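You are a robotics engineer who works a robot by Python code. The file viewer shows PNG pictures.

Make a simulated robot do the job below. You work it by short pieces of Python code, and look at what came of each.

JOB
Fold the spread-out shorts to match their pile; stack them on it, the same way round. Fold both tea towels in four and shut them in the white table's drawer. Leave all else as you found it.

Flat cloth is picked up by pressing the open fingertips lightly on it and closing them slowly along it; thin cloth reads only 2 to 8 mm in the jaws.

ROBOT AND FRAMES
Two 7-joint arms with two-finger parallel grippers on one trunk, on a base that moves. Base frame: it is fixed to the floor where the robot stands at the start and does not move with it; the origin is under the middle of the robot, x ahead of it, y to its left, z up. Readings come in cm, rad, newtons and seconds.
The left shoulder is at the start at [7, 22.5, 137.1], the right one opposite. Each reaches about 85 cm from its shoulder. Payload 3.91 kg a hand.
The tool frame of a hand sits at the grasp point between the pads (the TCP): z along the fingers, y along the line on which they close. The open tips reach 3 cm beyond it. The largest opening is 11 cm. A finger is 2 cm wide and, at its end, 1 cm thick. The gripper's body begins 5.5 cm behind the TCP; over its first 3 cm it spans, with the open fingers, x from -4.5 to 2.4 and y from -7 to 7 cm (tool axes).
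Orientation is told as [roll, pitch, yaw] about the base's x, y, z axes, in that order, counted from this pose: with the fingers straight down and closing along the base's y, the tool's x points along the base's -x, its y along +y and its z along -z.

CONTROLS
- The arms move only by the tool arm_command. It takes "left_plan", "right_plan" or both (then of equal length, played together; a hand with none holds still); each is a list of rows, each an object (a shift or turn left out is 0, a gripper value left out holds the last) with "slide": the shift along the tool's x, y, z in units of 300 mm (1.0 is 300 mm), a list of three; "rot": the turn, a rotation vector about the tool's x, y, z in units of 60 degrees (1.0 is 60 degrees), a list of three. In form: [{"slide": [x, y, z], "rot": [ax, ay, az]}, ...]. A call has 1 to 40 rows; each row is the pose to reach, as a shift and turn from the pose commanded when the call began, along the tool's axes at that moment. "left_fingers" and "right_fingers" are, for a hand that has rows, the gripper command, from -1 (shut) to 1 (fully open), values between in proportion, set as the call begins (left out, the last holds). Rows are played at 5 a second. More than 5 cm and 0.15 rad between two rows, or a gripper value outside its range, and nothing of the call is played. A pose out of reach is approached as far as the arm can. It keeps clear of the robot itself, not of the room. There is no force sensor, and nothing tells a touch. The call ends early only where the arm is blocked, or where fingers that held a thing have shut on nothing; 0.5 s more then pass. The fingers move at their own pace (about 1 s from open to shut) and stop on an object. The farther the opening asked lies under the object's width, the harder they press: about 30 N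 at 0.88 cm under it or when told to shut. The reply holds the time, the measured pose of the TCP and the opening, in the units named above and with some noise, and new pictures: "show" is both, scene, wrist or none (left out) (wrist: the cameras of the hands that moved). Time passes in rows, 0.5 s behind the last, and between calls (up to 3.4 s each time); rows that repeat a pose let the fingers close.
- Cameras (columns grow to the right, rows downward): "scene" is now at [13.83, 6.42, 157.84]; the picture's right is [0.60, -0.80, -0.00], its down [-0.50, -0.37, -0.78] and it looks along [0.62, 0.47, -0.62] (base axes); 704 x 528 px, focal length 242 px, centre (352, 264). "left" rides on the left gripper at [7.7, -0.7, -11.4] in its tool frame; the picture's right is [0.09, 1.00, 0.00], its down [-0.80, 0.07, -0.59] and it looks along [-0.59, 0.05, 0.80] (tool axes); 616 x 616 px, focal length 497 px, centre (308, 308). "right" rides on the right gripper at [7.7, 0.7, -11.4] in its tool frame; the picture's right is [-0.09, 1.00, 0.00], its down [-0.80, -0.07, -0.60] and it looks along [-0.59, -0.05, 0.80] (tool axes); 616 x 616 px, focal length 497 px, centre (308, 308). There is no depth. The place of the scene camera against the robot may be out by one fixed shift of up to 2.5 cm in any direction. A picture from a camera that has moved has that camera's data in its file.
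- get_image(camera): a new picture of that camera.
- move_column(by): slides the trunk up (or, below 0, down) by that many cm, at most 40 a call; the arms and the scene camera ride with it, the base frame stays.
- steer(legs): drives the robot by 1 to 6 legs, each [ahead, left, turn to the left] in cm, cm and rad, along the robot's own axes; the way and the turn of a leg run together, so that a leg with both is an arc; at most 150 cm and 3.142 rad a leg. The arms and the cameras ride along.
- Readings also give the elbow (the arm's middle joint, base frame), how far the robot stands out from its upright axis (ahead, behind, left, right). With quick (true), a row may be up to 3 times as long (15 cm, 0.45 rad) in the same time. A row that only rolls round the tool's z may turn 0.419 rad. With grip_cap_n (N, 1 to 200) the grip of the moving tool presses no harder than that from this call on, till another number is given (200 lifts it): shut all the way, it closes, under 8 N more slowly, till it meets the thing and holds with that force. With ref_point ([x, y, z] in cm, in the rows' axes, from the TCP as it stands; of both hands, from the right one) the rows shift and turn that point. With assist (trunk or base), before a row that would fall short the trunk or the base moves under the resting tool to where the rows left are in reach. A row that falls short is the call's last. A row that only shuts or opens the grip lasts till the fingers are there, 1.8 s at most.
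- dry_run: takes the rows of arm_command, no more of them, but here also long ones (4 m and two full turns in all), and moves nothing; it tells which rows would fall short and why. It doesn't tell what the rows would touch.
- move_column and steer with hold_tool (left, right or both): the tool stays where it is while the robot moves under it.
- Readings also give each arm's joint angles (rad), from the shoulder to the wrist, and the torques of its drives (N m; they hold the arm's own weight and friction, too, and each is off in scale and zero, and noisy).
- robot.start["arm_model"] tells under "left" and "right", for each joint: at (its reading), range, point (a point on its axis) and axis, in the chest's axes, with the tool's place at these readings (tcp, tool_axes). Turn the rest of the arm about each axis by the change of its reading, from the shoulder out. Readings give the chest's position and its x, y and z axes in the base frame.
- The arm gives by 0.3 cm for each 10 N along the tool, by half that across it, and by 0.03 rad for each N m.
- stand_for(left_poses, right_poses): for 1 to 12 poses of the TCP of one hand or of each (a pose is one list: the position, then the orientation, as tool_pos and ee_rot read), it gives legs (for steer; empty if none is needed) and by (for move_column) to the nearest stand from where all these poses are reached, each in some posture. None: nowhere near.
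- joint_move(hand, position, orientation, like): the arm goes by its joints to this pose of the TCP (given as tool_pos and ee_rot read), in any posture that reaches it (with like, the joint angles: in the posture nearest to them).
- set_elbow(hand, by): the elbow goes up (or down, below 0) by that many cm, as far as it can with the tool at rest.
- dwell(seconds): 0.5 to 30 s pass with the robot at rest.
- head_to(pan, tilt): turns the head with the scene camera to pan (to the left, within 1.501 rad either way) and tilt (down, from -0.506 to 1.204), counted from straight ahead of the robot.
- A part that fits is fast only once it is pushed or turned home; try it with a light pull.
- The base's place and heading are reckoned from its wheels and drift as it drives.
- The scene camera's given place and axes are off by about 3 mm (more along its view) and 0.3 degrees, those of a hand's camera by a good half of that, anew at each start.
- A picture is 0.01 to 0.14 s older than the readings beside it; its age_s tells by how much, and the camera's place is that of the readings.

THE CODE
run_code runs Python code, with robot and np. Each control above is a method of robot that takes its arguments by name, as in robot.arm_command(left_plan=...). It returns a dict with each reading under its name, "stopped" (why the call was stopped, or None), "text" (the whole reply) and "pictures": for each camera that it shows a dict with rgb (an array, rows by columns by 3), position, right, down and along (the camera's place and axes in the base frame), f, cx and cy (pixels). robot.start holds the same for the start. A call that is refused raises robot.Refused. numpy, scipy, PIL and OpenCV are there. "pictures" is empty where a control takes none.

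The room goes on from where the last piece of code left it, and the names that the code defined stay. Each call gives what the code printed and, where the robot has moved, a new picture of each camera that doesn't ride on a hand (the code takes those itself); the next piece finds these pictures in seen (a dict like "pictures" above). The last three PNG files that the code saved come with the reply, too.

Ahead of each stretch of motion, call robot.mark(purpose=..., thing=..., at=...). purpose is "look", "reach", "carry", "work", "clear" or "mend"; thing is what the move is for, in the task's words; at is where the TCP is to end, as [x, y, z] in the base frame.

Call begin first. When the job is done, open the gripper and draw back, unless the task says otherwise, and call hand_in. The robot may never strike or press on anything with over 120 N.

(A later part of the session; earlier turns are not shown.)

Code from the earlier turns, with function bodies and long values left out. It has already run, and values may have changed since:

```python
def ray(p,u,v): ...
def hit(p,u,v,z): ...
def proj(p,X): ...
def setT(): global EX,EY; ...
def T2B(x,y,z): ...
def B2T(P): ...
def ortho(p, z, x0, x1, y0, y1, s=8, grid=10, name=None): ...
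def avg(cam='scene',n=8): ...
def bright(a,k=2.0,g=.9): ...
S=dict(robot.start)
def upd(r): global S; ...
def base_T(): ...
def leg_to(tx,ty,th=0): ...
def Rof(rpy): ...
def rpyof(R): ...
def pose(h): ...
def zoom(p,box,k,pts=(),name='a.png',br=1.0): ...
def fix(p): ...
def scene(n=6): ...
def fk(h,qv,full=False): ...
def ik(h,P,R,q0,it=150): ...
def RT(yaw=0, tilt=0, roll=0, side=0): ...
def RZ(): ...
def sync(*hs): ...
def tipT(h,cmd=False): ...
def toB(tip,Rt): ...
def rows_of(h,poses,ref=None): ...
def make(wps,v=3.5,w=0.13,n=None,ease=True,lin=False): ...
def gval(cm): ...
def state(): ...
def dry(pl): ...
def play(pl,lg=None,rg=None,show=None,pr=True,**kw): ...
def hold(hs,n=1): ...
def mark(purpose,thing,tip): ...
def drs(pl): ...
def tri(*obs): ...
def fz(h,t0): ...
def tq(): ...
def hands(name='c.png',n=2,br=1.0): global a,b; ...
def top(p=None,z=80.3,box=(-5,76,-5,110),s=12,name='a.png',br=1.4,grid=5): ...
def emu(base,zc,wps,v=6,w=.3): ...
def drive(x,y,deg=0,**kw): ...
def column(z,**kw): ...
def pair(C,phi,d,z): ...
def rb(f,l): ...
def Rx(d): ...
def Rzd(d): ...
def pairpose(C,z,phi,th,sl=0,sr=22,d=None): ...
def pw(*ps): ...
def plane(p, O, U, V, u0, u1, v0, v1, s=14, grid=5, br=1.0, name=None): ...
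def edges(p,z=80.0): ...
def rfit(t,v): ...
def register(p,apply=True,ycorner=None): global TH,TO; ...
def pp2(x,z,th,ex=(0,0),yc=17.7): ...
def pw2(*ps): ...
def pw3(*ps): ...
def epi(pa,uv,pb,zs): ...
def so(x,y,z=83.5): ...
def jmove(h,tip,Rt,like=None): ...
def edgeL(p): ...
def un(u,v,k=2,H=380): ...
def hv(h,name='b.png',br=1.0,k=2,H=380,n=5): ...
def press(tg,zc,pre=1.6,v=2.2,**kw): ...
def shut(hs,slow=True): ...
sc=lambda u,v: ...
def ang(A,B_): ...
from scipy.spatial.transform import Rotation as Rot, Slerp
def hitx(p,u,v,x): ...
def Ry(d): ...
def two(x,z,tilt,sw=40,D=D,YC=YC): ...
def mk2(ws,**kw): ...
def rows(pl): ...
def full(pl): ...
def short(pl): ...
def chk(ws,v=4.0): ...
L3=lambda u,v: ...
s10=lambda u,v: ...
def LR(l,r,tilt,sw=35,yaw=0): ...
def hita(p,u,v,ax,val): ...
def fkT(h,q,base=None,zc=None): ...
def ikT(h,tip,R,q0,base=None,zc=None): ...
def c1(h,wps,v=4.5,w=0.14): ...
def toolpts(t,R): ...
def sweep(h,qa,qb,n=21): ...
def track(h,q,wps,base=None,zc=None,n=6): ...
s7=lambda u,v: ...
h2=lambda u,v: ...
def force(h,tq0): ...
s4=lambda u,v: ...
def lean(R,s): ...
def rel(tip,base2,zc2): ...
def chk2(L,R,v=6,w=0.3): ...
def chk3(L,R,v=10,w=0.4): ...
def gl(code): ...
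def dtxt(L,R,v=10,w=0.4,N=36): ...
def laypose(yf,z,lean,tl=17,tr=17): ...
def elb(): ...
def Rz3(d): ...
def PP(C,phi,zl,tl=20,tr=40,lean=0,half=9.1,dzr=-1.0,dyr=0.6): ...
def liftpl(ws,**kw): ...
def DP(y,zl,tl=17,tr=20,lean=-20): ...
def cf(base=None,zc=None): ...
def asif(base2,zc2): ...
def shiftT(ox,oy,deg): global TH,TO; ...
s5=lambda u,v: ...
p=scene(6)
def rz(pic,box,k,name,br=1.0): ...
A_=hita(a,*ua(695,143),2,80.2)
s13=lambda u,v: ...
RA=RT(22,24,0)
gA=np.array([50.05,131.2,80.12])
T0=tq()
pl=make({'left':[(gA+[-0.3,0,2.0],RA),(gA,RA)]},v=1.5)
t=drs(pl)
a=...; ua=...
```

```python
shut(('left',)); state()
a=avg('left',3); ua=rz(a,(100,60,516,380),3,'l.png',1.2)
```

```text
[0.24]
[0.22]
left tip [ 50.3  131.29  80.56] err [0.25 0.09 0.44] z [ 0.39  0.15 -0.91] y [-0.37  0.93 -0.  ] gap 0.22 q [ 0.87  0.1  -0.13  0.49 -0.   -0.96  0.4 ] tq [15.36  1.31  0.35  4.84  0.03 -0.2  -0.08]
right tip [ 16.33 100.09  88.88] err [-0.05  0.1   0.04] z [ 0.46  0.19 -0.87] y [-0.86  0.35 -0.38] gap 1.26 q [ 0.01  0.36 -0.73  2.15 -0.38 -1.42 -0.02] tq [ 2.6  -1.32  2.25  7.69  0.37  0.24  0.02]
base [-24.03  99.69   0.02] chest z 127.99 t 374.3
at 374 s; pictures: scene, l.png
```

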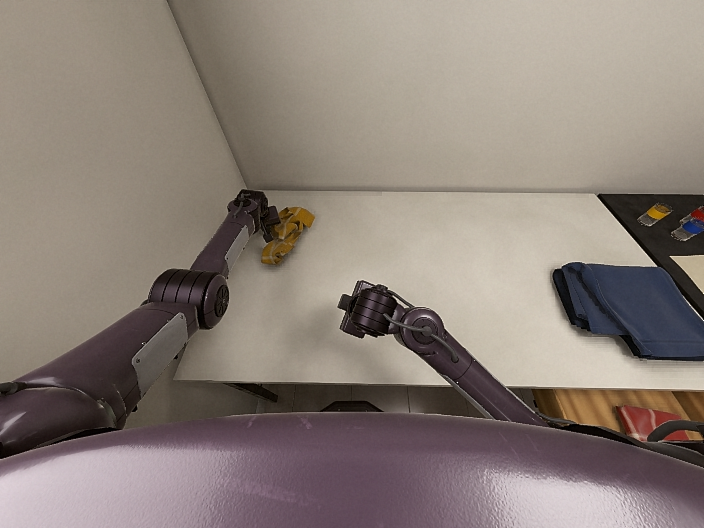

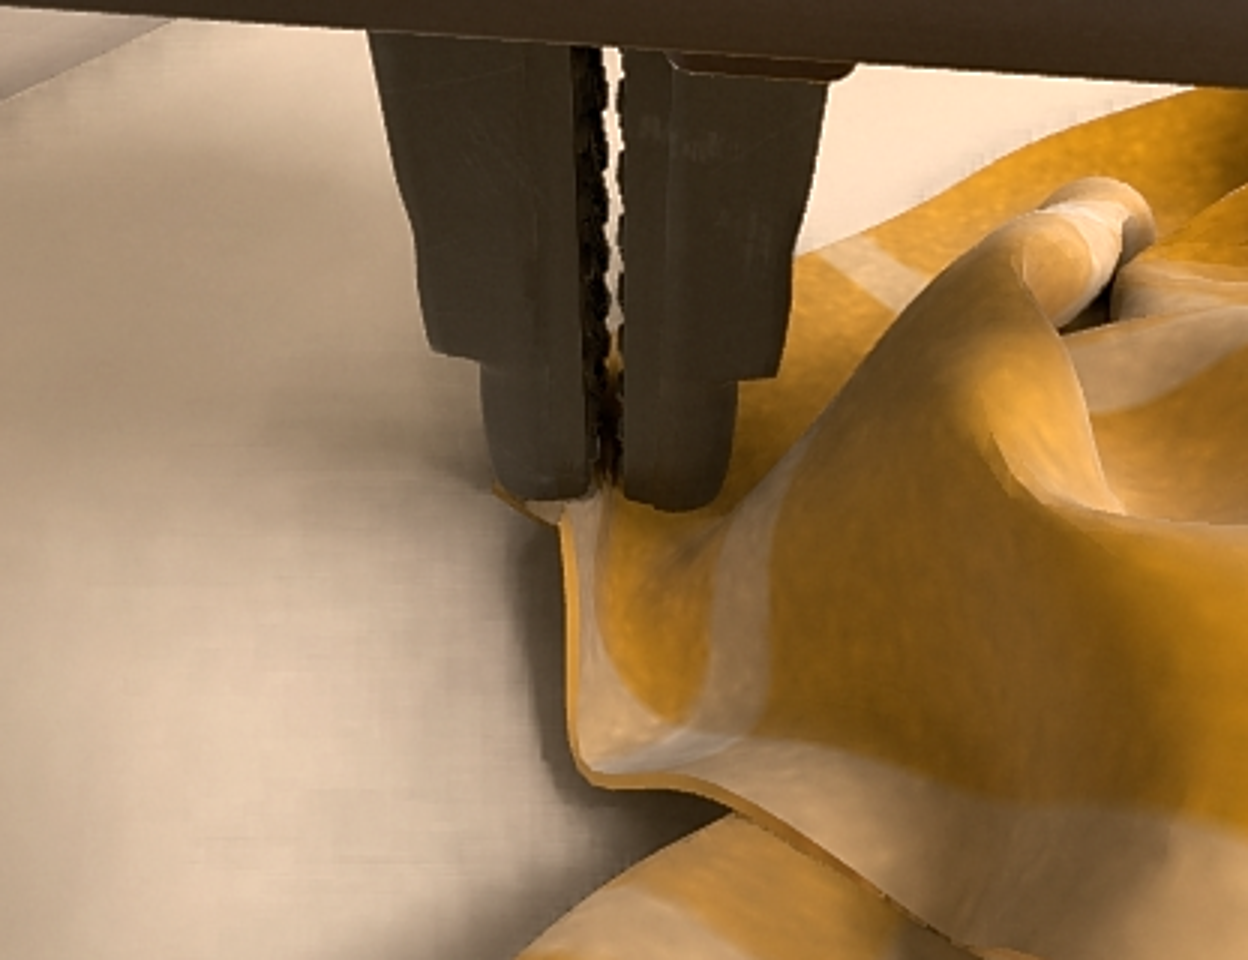

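```python
RL2=RT(-8,78,-92)
Rm1=Slerp([0,1],Rot.from_matrix([RA,RL2]))
Rr0=tipT('right')[1]; Rm2=Slerp([0,1],Rot.from_matrix([Rr0,RT(72,88)]))
pl=make({'left':[((49.5,130.3,89),Rm1(0.05).as_matrix()),((46,125,107),Rm1(0.5).as_matrix()),((42,119,126),RL2)],
         'right':[((17.5,99.5,90.5),Rm2(0.15).as_matrix()),((24,100,94),Rm2(0.55).as_matrix()),((31,102,97),RT(72,88))]},v=3.2,w=0.13)
t=drs(pl); print(len(pl['left']),t)
if t.startswith('every'):
    mark('carry','yellow tea towel: lift it by a corner',(42,119,126))
    play(pl,rg=3.0); print(S['stopped']); elb()
    hands('h.png')
```

```text
23 every row is in reach
STOPPED: stopped in row 19 (left hand): the arm was blocked; the commanded pose is now the measured one
!! ['left', 'right'] clock: 380.0
left_tool_pos: [101.18, 111.05, 117.29]
left_ee_rot: [1.176, -0.333, -0.995]
left_finger_gap: 0.2
left_joint angles: [0.611, 0.621, -0.489, 1.943, -0.258, -1.18, -0.188]
left_joint torques: [16.23, 4.68, 7.71, 5.27, 1.12, 0.69, -0.02]
left_elbow: [54.6, 114.9, 108.7]
right_tool_pos: [94.4, 84.59, 96.53]
right_ee_rot: [-0.243, -1.258, 1.758]
right_finger_gap: 2.96
right_joint angles: [0.12, 0.33, -0.188, 1.719, -1.045, -0.112, 0.283]
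right_joint torques: [5.16, 1.91, 3.23, 7.11, 0.62, 0.88, -0.01]
right_elbow: [68.4, 44.4, 100.1]
left joints allow a turn about the tool's z of: [4.538, -2.618]
right joints allow a turn about the tool's z of: [2.967, -3.665]
trunk travel left (down, up): [-77.6, 16.4]
robot x, y, heading: [46.07, 70.08, 0.338]
stands out: [69.0, 26.0, 47.0, 38.0]
chest position: [46.59, 70.52, 128.1]
chest axes: [[0.9435, 0.3313, -0.0034], [-0.3313, 0.9435, -0.0003], [0.0031, 0.0014, 1.0]]
head pan, tilt: [0.0, 0.948]
stopped in row 19 (left hand): the arm was blocked; the commanded pose is now the measured one
left tip [ 43.96 121.4  116.2 ] err [0. 0. 0.] z [ 0.93  0.11 -0.36] y [0.3  0.39 0.87] gap 0.2 q [ 0.61  0.62 -0.49  1.94 -0.26 -1.18 -0.19] tq [16.23  4.68  7.71  5.27  1.12  0.69 -0.02]
right tip [ 27.47 100.76  95.63] err [0. 0. 0.] z [ 0.36  0.88 -0.3 ] y [-0.93  0.36 -0.07] gap 2.96 q [ 0.12  0.33 -0.19  1.72 -1.04 -0.11  0.28] tq [ 5.16  1.91  3.23  7.11  0.62  0.88 -0.01]
base [-24.05  99.64   0.02] chest z 128.1 t 380.0
stopped in row 19 (left hand): the arm was blocked; the commanded pose is now the measured one
[('left', [-1.8, 139.5, 108.7], [0.61, 0.62, -0.49, 1.94, -0.26, -1.18, -0.19]), ('right', [-11.0, 68.2, 100.1], [0.12, 0.33, -0.19, 1.72, -1.04, -0.11, 0.28])]
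at 380 s; pictures: scene, h.png
```

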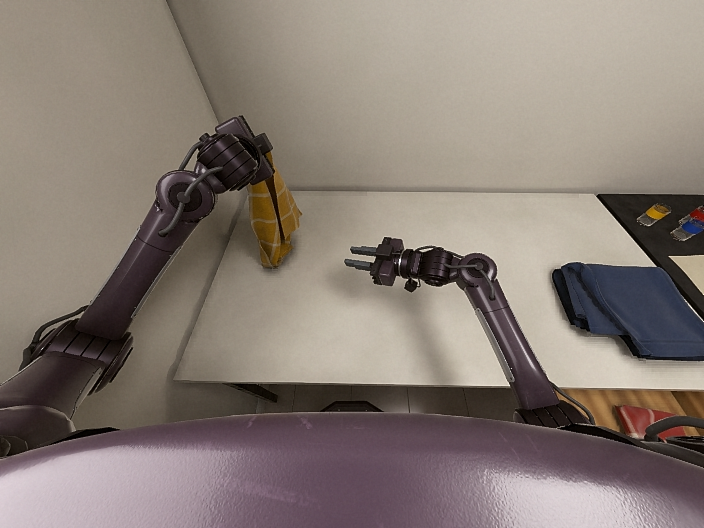

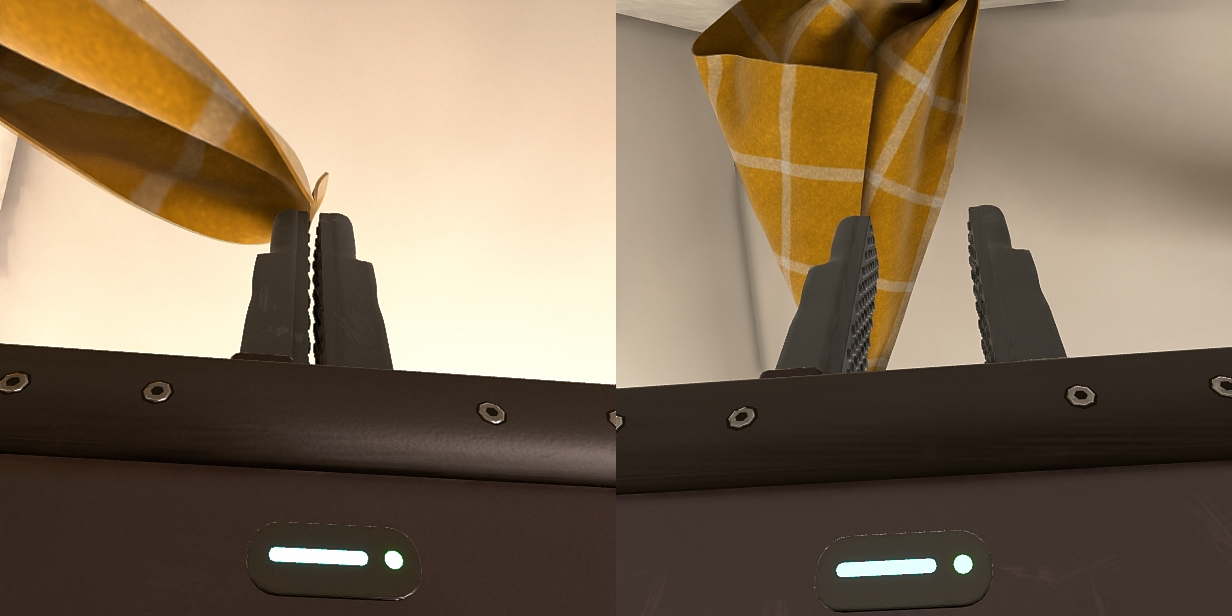

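```python
mark('mend','left elbow away from the wall, with the yellow tea towel',(19,102,116))
drive(-49,80.5,0); state(); elb(); print(S['stopped'])
mark('carry','yellow tea towel: lift it by a corner',(17,99,142))
column(144)
p=scene(3); register(p); sync(); state()
hands('h.png')
```

```text
left tip [ 19.86 100.64 116.23] err [0. 0. 0.] z [ 0.93  0.09 -0.36] y [0.31 0.38 0.87] gap 0.2 q [ 0.61  0.62 -0.49  1.94 -0.26 -1.18 -0.19] tq [15.03  2.67  7.27  4.36  1.13  0.75 -0.14]
right tip [ 2.89 80.37 95.59] err [0. 0. 0.] z [ 0.38  0.87 -0.3 ] y [-0.92  0.38 -0.07] gap 2.96 q [ 0.12  0.33 -0.19  1.72 -1.04 -0.11  0.28] tq [5.8  1.09 2.84 7.15 0.56 0.86 0.03]
base [-48.39  80.66  -0.01] chest z 128.11 t 382.8
[('left', [-25.4, 119.7, 108.7], [0.61, 0.62, -0.49, 1.94, -0.26, -1.18, -0.19]), ('right', [-36.4, 48.7, 100.1], [0.12, 0.33, -0.19, 1.72, -1.04, -0.11, 0.28])]
None
front x0 -0.70 rot -0.31 deg n 40; right edge y0 -0.57 n 20
left tip [ 20.07 101.39 132.06] err [0. 0. 0.] z [ 0.93  0.09 -0.36] y [0.3  0.38 0.87] gap 0.2 q [ 0.61  0.62 -0.49  1.95 -0.26 -1.18 -0.19] tq [15.06  2.92  7.81  5.04  1.    0.53 -0.18]
right tip [  3.15  81.05 111.41] err [0. 0. 0.] z [ 0.38  0.88 -0.3 ] y [-0.92  0.37 -0.07] gap 2.96 q [ 0.12  0.33 -0.19  1.72 -1.04 -0.11  0.28] tq [5.84 1.23 3.43 7.63 0.53 0.75 0.07]
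base [-48.13  80.98  -0.  ] chest z 143.99 t 385.3
at 386 s; pictures: scene, h.png
```

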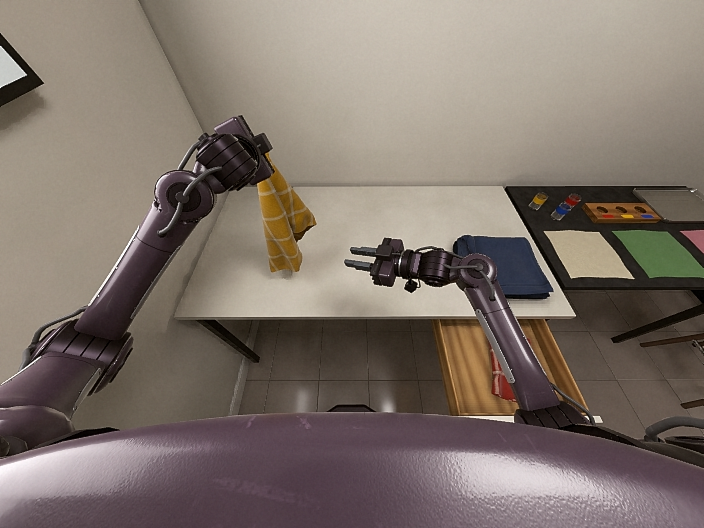

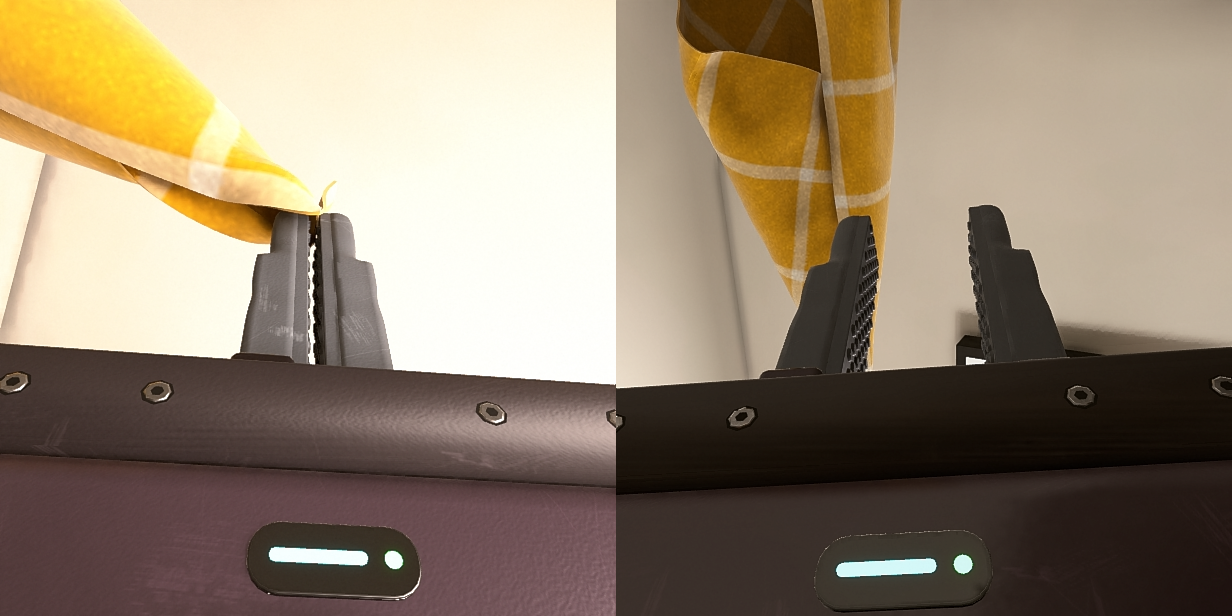

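```python
a=avg('left',3); ua=rz(a,(220,140,400,300),6,'l.png'); b=hv('right','r.png'); p=scene(3); zoom(p,(230,130,340,290),6,name='s.png',br=1.1)
```

```text
at 389 s; pictures: l.png, r.png, s.png
```

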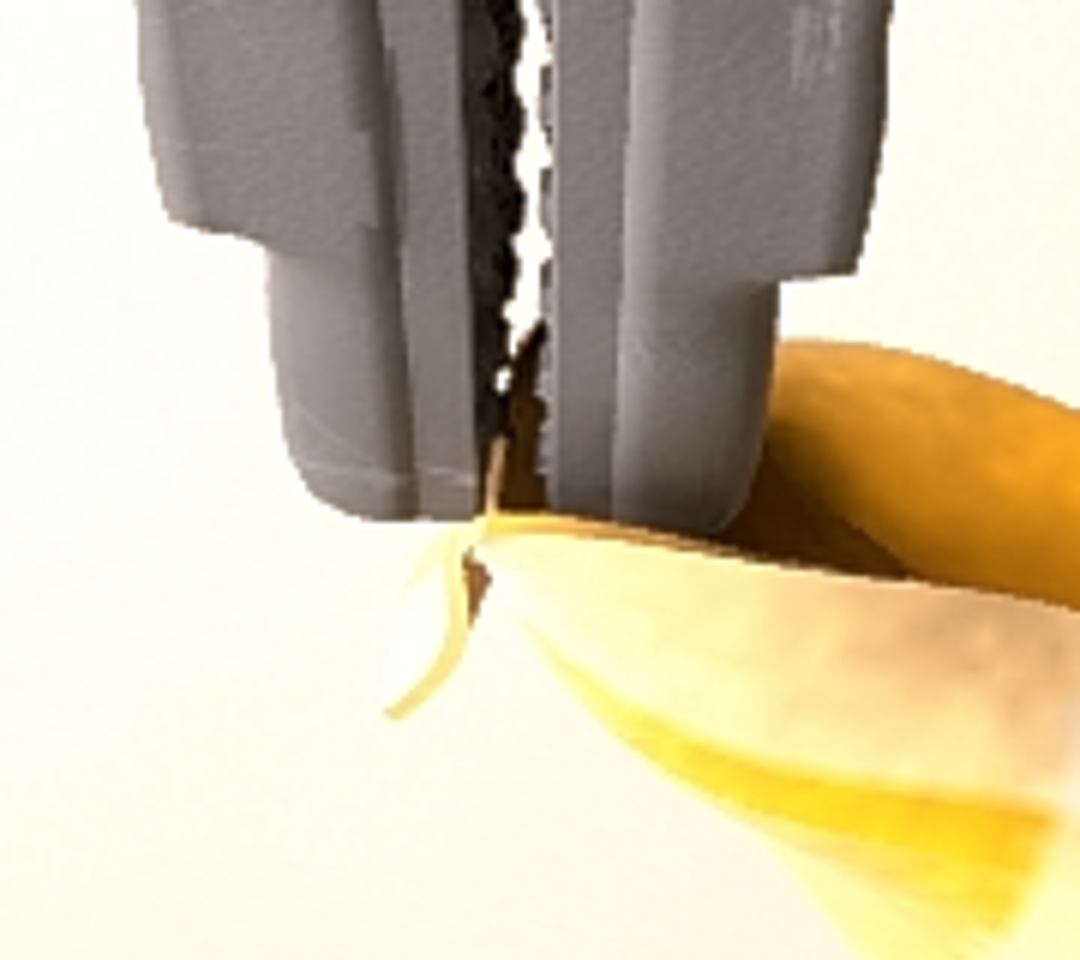

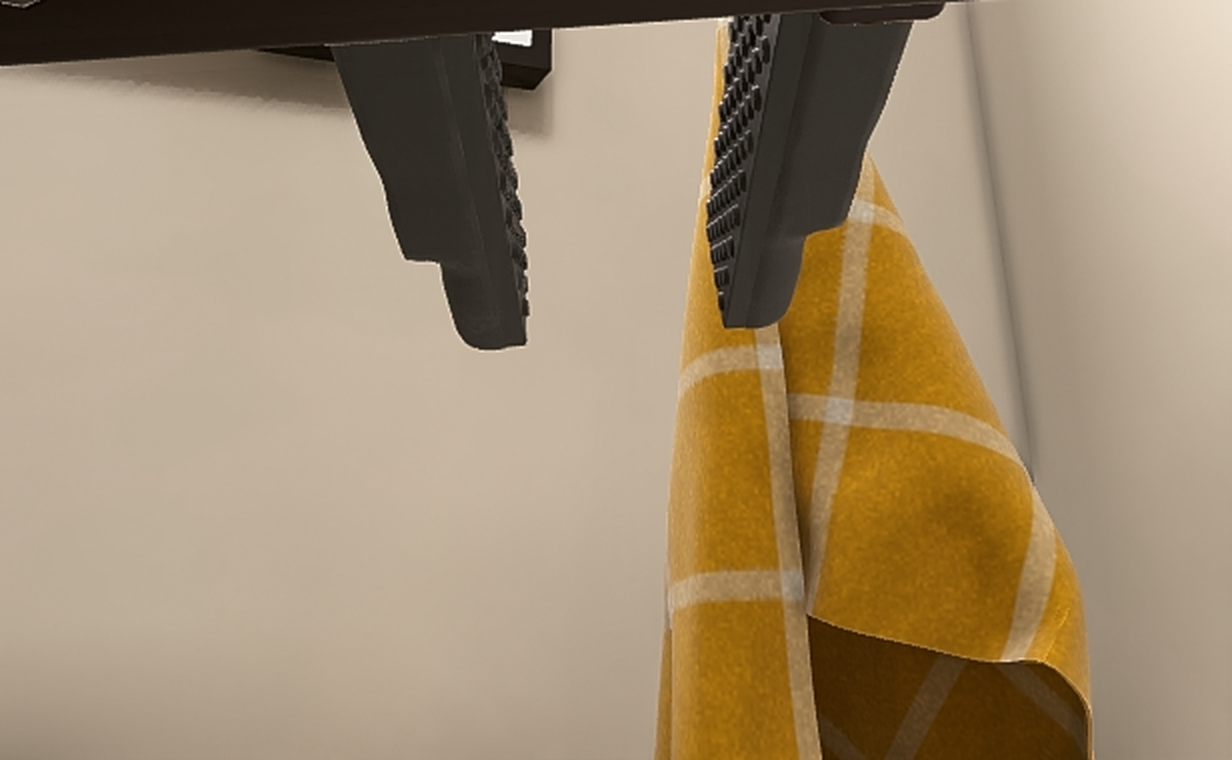

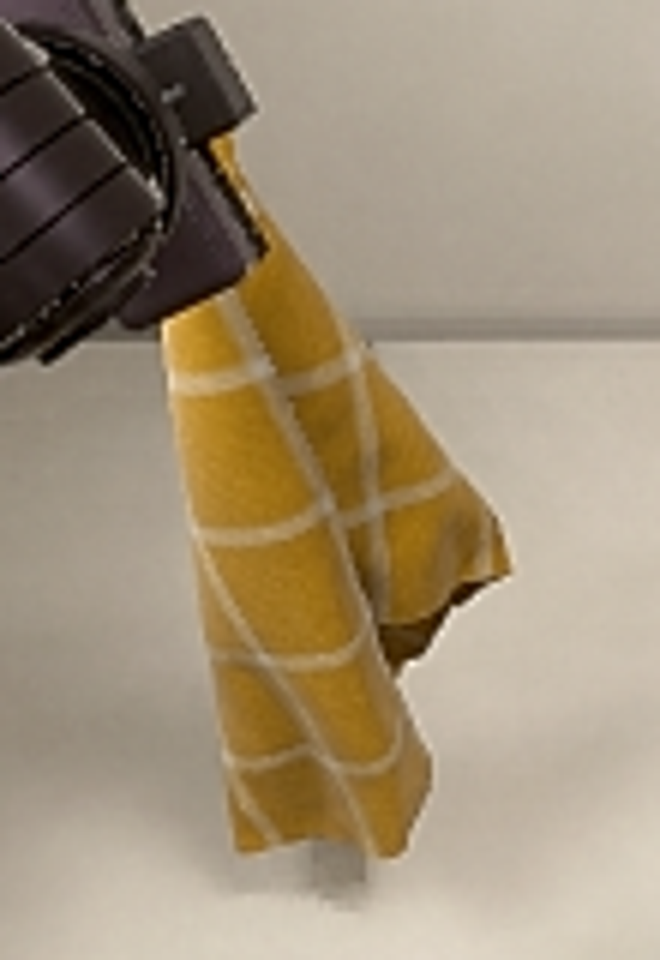

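```python
s6=lambda u,v:(230+u/6,130+v/6)
for nm,(u,v),(U,V) in [('E1 x s3',(770,357),(325,510)),('E1 x s4',(793,583),(368,635)),('flap cross',(840,408),(373,508)),('flap cross up',(860,212),(357,355)),('E3 x stripe2',(1015,658),(480,575)),('E3 x stripe1',(808,615),(378,622)),('cross2',(1035,480),(455,475))]:
    print(nm,tri((b,*un(u,v)),(p,*s6(U,V))))
b0=avg('right',3); rz(b0,(0,0,420,300),3,'r.png',1.5)
```

```text
E1 x s3 (array([ 17.4 ,  99.61, 112.85]), [array([ 4.6, -3.2]), array([ 0.8, -1.3])])
E1 x s4 (array([ 17.11,  99.06, 104.76]), [array([ 8.8, -6.2]), array([ 1. , -2.2])])
flap cross (array([ 19.43,  98.03, 110.94]), [array([ 3.5, -2.4]), array([ 0.6, -0.9])])
flap cross up (array([ 21.03,  97.54, 118.63]), [array([ 1.1, -0.8]), array([ 0.3, -0.3])])
E3 x stripe2 (array([ 22.7 ,  94.18, 102.87]), [array([ 3.8, -2.6]), array([ 0.5, -0.8])])
E3 x stripe1 (array([ 18.16,  99.06, 103.94]), [array([ 2.8, -2.1]), array([ 0.3, -0.7])])
cross2 (array([ 25.05,  94.84, 108.23]), [array([ 6. , -3.9]), array([ 0.9, -1.3])])
at 389 s; pictures: r.png
```

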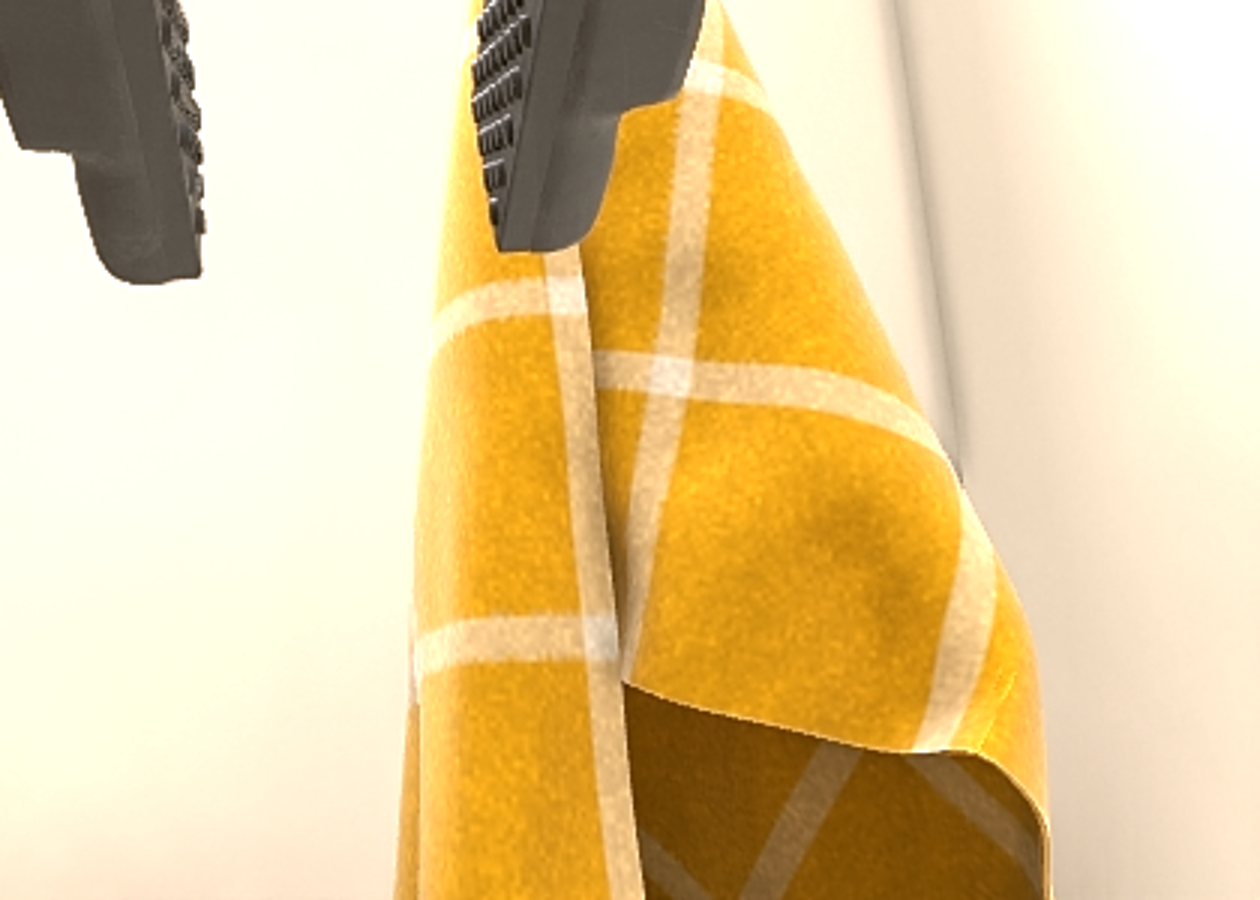

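```python
for zt,xt,tl in ((150,4,135),(154,4,135),(150,7,130),(146,4,130)):
    RLt=RT(-28,72,-90); RU=RT(90,tl,0)
    Lw=[((xt,93,zt),RLt),((xt,93,zt),RLt)]
    Rw=[((xt-3,82,zt-38),RU),((xt-3,95,zt-25.5),RU)]
    print(zt,xt,tl,dtxt(Lw,Rw,v=4,w=0.15))
    ol,m,e=track('left',np.array(S['left_joint angles']),Lw[:1]); orr,m2,e2=track('right',np.array(S['right_joint angles']),Rw)
    print('   ',np.round(ol[-1],2),np.round(fkT('left',ol[-1])[2][3]),np.round(orr[-1],2),np.round(fkT('right',orr[-1])[2][3]),round(e,2),round(e2,2))
```

```text
150 4 135 OK
    [ 0.58 -0.27  0.23  2.36 -1.43 -1.24 -0.57] [-23.  95. 121.] [ 0.54  0.07 -0.81  1.01 -0.61  1.23  0.33] [-24.  57. 119.] 6.91 0.02
154 4 135 OK
    [ 0.7  -0.17  0.2   2.31 -1.43 -1.19 -0.44] [-20.  98. 123.] [ 0.53 -0.15 -0.29  0.87 -1.39  0.84 -0.2 ] [-24.  63. 120.] 8.03 0.02
150 7 130 OK
    [ 0.66 -0.31  0.25  2.24 -1.38 -1.31 -0.67] [-22.  94. 123.] [ 0.86 -0.13 -0.72  0.38 -1.43  1.28 -0.4 ] [-17.  63. 126.] 6.1 0.02
146 4 130 OK
    [ 0.94  0.84 -0.21  2.34 -1.41 -0.49  0.44] [-23. 125. 134.] [ 0.69 -0.04 -0.77  0.62 -1.21  1.26 -0.24] [-21.  61. 122.] 0.02 0.02
at 389 s; pictures: scene
```

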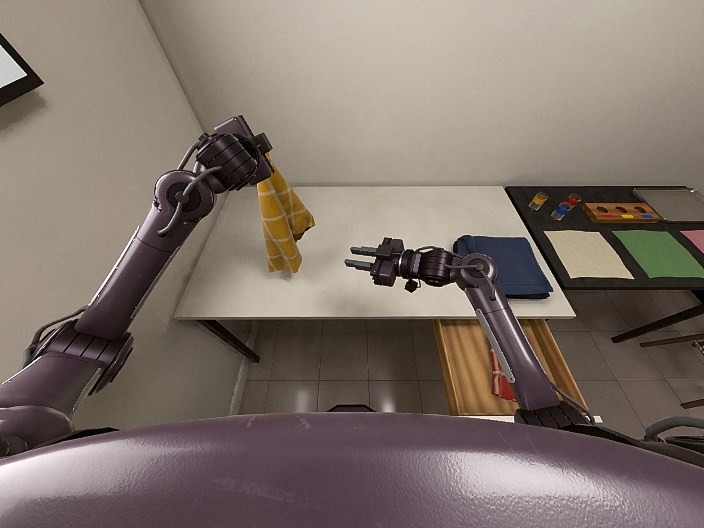

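```python
RLt=RT(-28,72,-90); RU=RT(90,135,0)
pl=make({'left':[((4,93,152),RLt)],'right':[((1,80,112),RU)]},v=1.7,w=0.09); t=drs(pl); print(len(pl['left']),t)
if t.startswith('every'):
    mark('reach','yellow tea towel, second corner',(1,95,126))
    play(pl); print(S['stopped']); elb()
```

```text
20 every row is in reach
left tip [  3.78  92.86 152.06] err [-0.22 -0.14  0.06] z [ 0.84 -0.45 -0.31] y [ 0.28 -0.15  0.95] gap 0.2 q [ 1.71  1.13 -0.9   2.29 -1.17 -0.24  0.69] tq [10.94 -1.26  7.36 -3.47  1.48 -0.65 -0.13]
right tip [  1.04  79.87 112.  ] err [ 0.04 -0.13  0.  ] z [-0.    0.71  0.7 ] y [-1.  0. -0.] gap 2.96 q [ 0.7   0.18 -1.21  0.49 -0.71  1.9   0.13] tq [8.61 0.09 3.52 3.33 0.02 0.59 0.02]
base [-48.13  80.98  -0.  ] chest z 143.98 t 396.1
None
[('left', [-27.3, 130.1, 147.2], [1.71, 1.13, -0.9, 2.29, -1.17, -0.24, 0.69]), ('right', [-21.4, 55.0, 121.7], [0.7, 0.18, -1.21, 0.49, -0.71, 1.9, 0.13])]
at 396 s; pictures: scene
```

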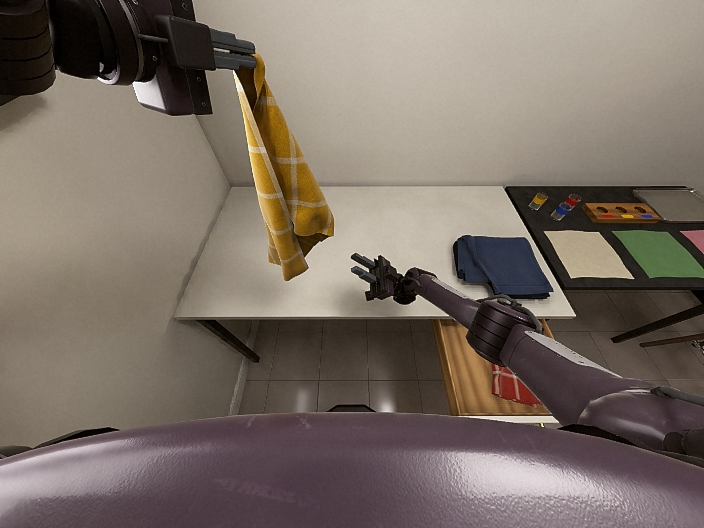

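```python
b=avg('right',3); ub=rz(b,(0,0,616,400),2,'r.png',1.4); p=scene(3); zoom(p,(210,40,370,290),4,name='s.png',br=1.1)
```

```text
at 397 s; pictures: r.png, s.png
```

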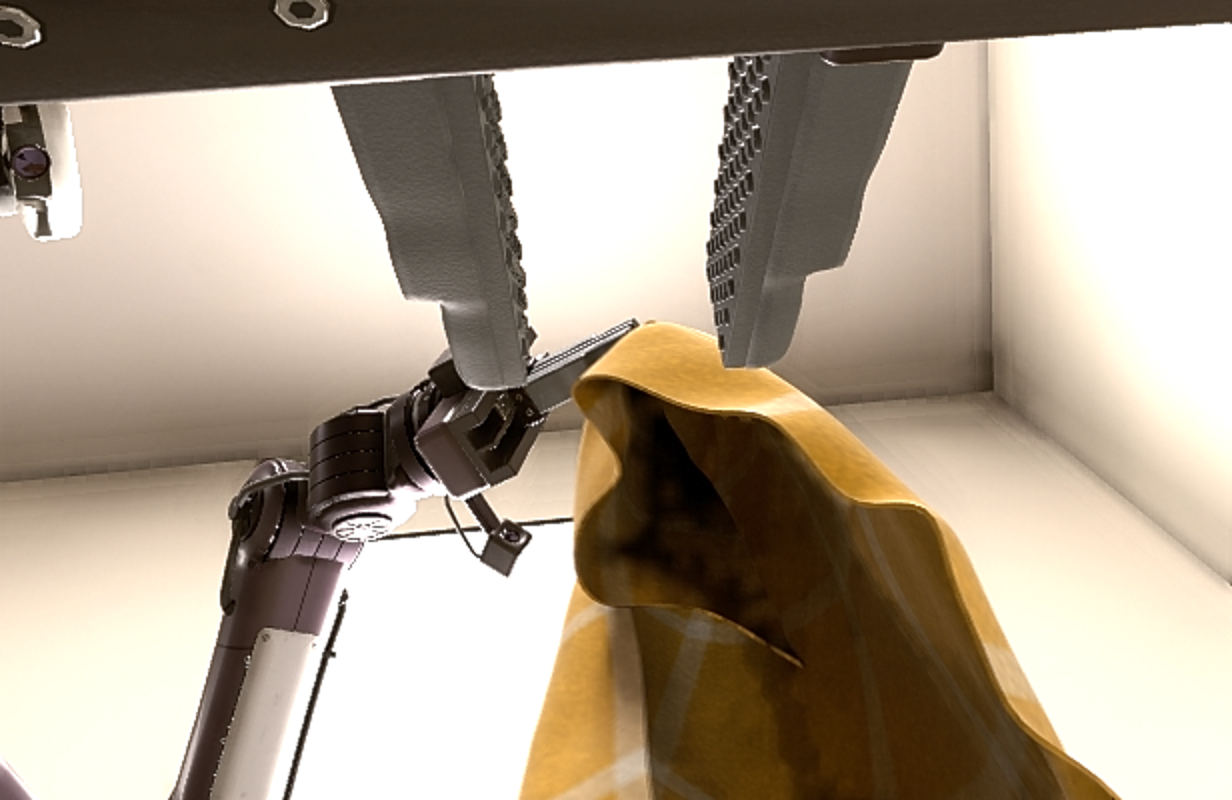

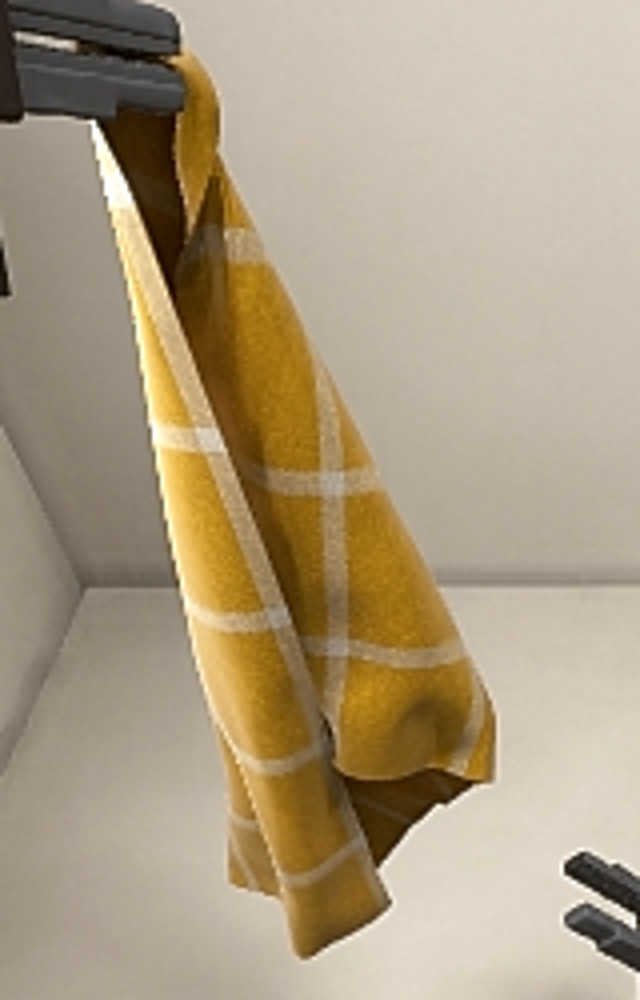

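```python
b=avg('right',4); ub=rz(b,(0,0,616,400),2,'r.png',1.4); p=scene(4); zoom(p,(255,170,345,290),9,name='s.png',br=1.2)
s4=lambda u,v:(210+u/4,40+v/4)
print('cam',np.round(B2T(np.array(b['position'])),1))
print('near bend',tri((b,*ub(580,570)),(p,*s4(345,775))))
print('right bend',tri((b,*ub(578,388)),(p,*s4(470,778))))
for z in (122,123,124,125): print(z,[np.round(hita(b,*ub(*uv),2,z),1)[:2].tolist() for uv in [(803,665),(750,630),(690,607),(610,604),(578,560),(618,470)]])
for z in (112,116,120,124): print('E1',z,np.round(hita(b,*ub(645,720),2,z),1))
```

```text
cam [ 0.4 75.  96.3]
near bend (array([ -0.36,  91.57, 124.32]), [array([ 5.5, -8.3]), array([ 1.8, -2.1])])
right bend (array([  0.15,  85.31, 123.22]), [array([ 2.8, -6.8]), array([ 1.6, -1.1])])
122 [[6.2, 93.3], [4.7, 92.0], [3.0, 91.1], [0.8, 90.8], [0.0, 89.4], [1.3, 86.9]]
123 [[6.4, 94.0], [4.9, 92.7], [3.1, 91.8], [0.8, 91.4], [-0.0, 90.0], [1.3, 87.4]]
124 [[6.6, 94.7], [5.0, 93.3], [3.2, 92.4], [0.8, 92.1], [-0.0, 90.6], [1.3, 87.8]]
125 [[6.9, 95.4], [5.2, 94.0], [3.4, 93.0], [0.9, 92.7], [-0.0, 91.1], [1.4, 88.3]]
E1 112 [  1.1  86.9 112. ]
E1 116 [  1.3  89.9 116. ]
E1 120 [  1.5  93.  120. ]
E1 124 [  1.7  96.  124. ]
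at 400 s; pictures: r.png, s.png
```

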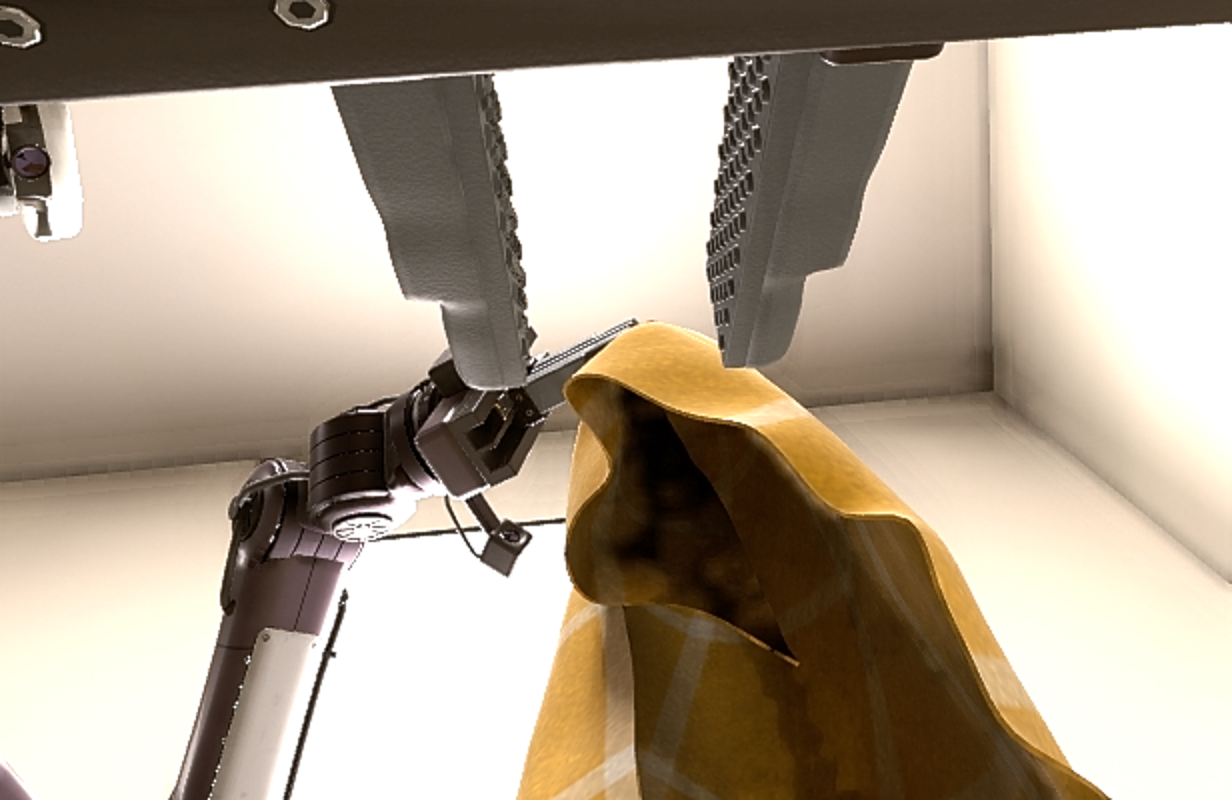

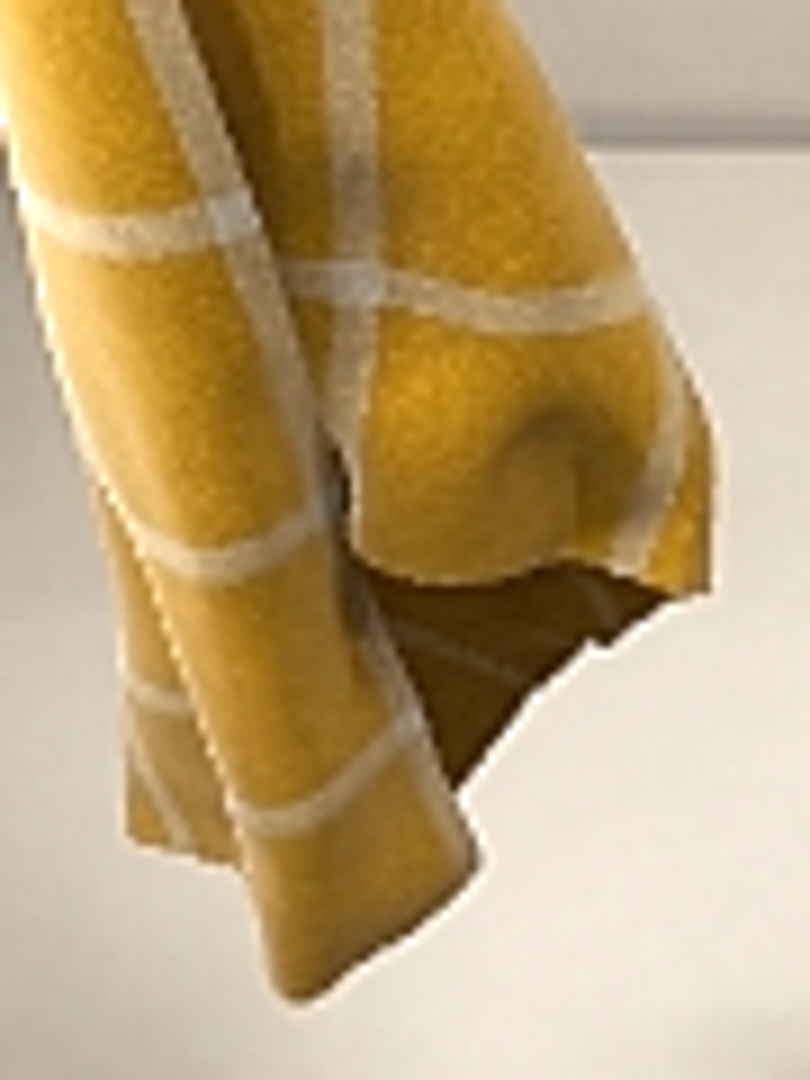

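```python
tl=tipT('left')[0]
def rayT(p,u,v):
    o=B2T(np.array(p['position'])); 
    d=np.array(p['along'])+(u-p['cx'])/p['f']*np.array(p['right'])+(v-p['cy'])/p['f']*np.array(p['down'])
    d=B2T(np.array(p['position'])+d)-o; return o,d/np.linalg.norm(d)
def sph(p,uv,r):
    o,d=rayT(p,*uv); w=o-tl; B_=d@w; disc=B_**2-(w@w-r*r)
    return [np.round(o+d*(-B_+sg*np.sqrt(max(disc,0))),1) for sg in (-1,1)]
s9=lambda u,v:(255+u/9,170+v/9)
for uv,r in (((245,215),19.8),((325,515),27.8),((420,720),35.8),((480,860),42.3),((300,1000),43)):
    print(uv,sph(p,s9(*uv),r))
print(tri((b,*ub(622,775)),(p,*s9(325,515))),tri((b,*ub(612,615)),(p,*s9(245,215))))
for uv,U in (((755,425),(665,603)),((905,518),(600,645)),((1000,720),(520,715))): print(tri((b,*ub(*uv)),(p,*s9(*U))))
for uv in ((755,425),(905,518),(1000,720),(1100,790)):
    print(uv,[ (r,sph(b,ub(*uv),r)[0].tolist()) for r in (32,36,40)])
```

```text
(245, 215) [array([-13.8,  87.9, 144.5]), array([  1.4,  93.2, 132.4])]
(325, 515) [array([-22.6,  84.9, 148.6]), array([  0.8,  93.2, 124.4])]
(420, 720) [array([-30.2,  82.1, 155.4]), array([  1.2,  92.4, 116.4])]
(480, 860) [array([-35.4,  80.4, 162. ]), array([  1.3,  91.8, 109.9])]
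(300, 1000) [array([-35.8,  80. , 162.9]), array([ -3.4,  96.2, 109.8])]
(array([  1.76,  94.64, 121.78]), [array([-15.3,  23. ]), array([-3.7,  5.3])]) (array([  1.95,  94.92, 130.52]), [array([-11.6,  21.3]), array([-6.1,  6.4])])
(array([  4.11,  85.21, 118.34]), [array([  6.2, -17.3]), array([ 3.1, -1.9])])
(array([  6.18,  86.78, 114.95]), [array([ 14.3, -37.5]), array([ 5.3, -3.6])])
(array([  6.58,  89.4 , 111.91]), [array([ 22.6, -49.6]), array([ 5.3, -4.8])])
(755, 425) [(32, [4.9, 85.5, 120.9]), (36, [4.2, 83.9, 117.2]), (40, [3.5, 82.3, 113.5])]
(905, 518) [(32, [8.8, 88.4, 120.8]), (36, [7.5, 86.2, 116.9]), (40, [6.2, 84.2, 113.1])]
(1000, 720) [(32, [11.5, 94.9, 121.1]), (36, [9.5, 91.3, 116.6]), (40, [7.7, 88.0, 112.5])]
(1100, 790) [(32, [15.6, 99.2, 123.0]), (36, [12.2, 93.8, 117.1]), (40, [9.7, 89.8, 112.6])]
at 400 s; pictures: none, as the robot has not moved
```

```python
RG=RT(33,132,0); dG=RG[:,2]; gC=np.array([5.2,93.5,125.6])
b_prev=b; ub_prev=ub
pl=make({'right':[((-2,84,116),RT(60,134,0)),(gC-7*dG,RG)]},v=2.0,w=0.12); t=drs(pl); print(len(pl['right']),t)
if t.startswith('every'):
    play(pl,rg=2.8); print(S['stopped']); elb()
    b=avg('right',3); ub=rz(b,(0,0,616,400),2,'r.png',1.4); p=scene(3); zoom(p,(235,170,355,300),8,name='s.png',br=1.2)
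```

```text
11 every row is in reach
left tip [  3.8   92.92 152.05] err [-0.2  -0.08  0.05] z [ 0.84 -0.45 -0.31] y [ 0.28 -0.15  0.95] gap 0.2 q [ 1.71  1.13 -0.91  2.28 -1.16 -0.25  0.68] tq [10.93 -0.82  7.42 -3.44  1.46 -0.6  -0.12]
right tip [  0.75  90.54 120.97] err [-0.08 -0.12  0.06] z [0.62 0.41 0.67] y [-0.55  0.84  0.  ] gap 2.96 q [-0.09 -0.07 -0.56  1.45 -0.14  0.89 -0.17] tq [ 2.77 -5.03 -1.05  8.83 -0.2   0.63  0.02]
base [-48.13  80.98  -0.  ] chest z 143.97 t 403.0
None
[('left', [-27.1, 130.0, 147.2], [1.71, 1.13, -0.91, 2.28, -1.16, -0.25, 0.68]), ('right', [-42.3, 61.5, 114.1], [-0.09, -0.06, -0.56, 1.45, -0.14, 0.89, -0.17])]
at 403 s; pictures: scene, r.png, s.png
```

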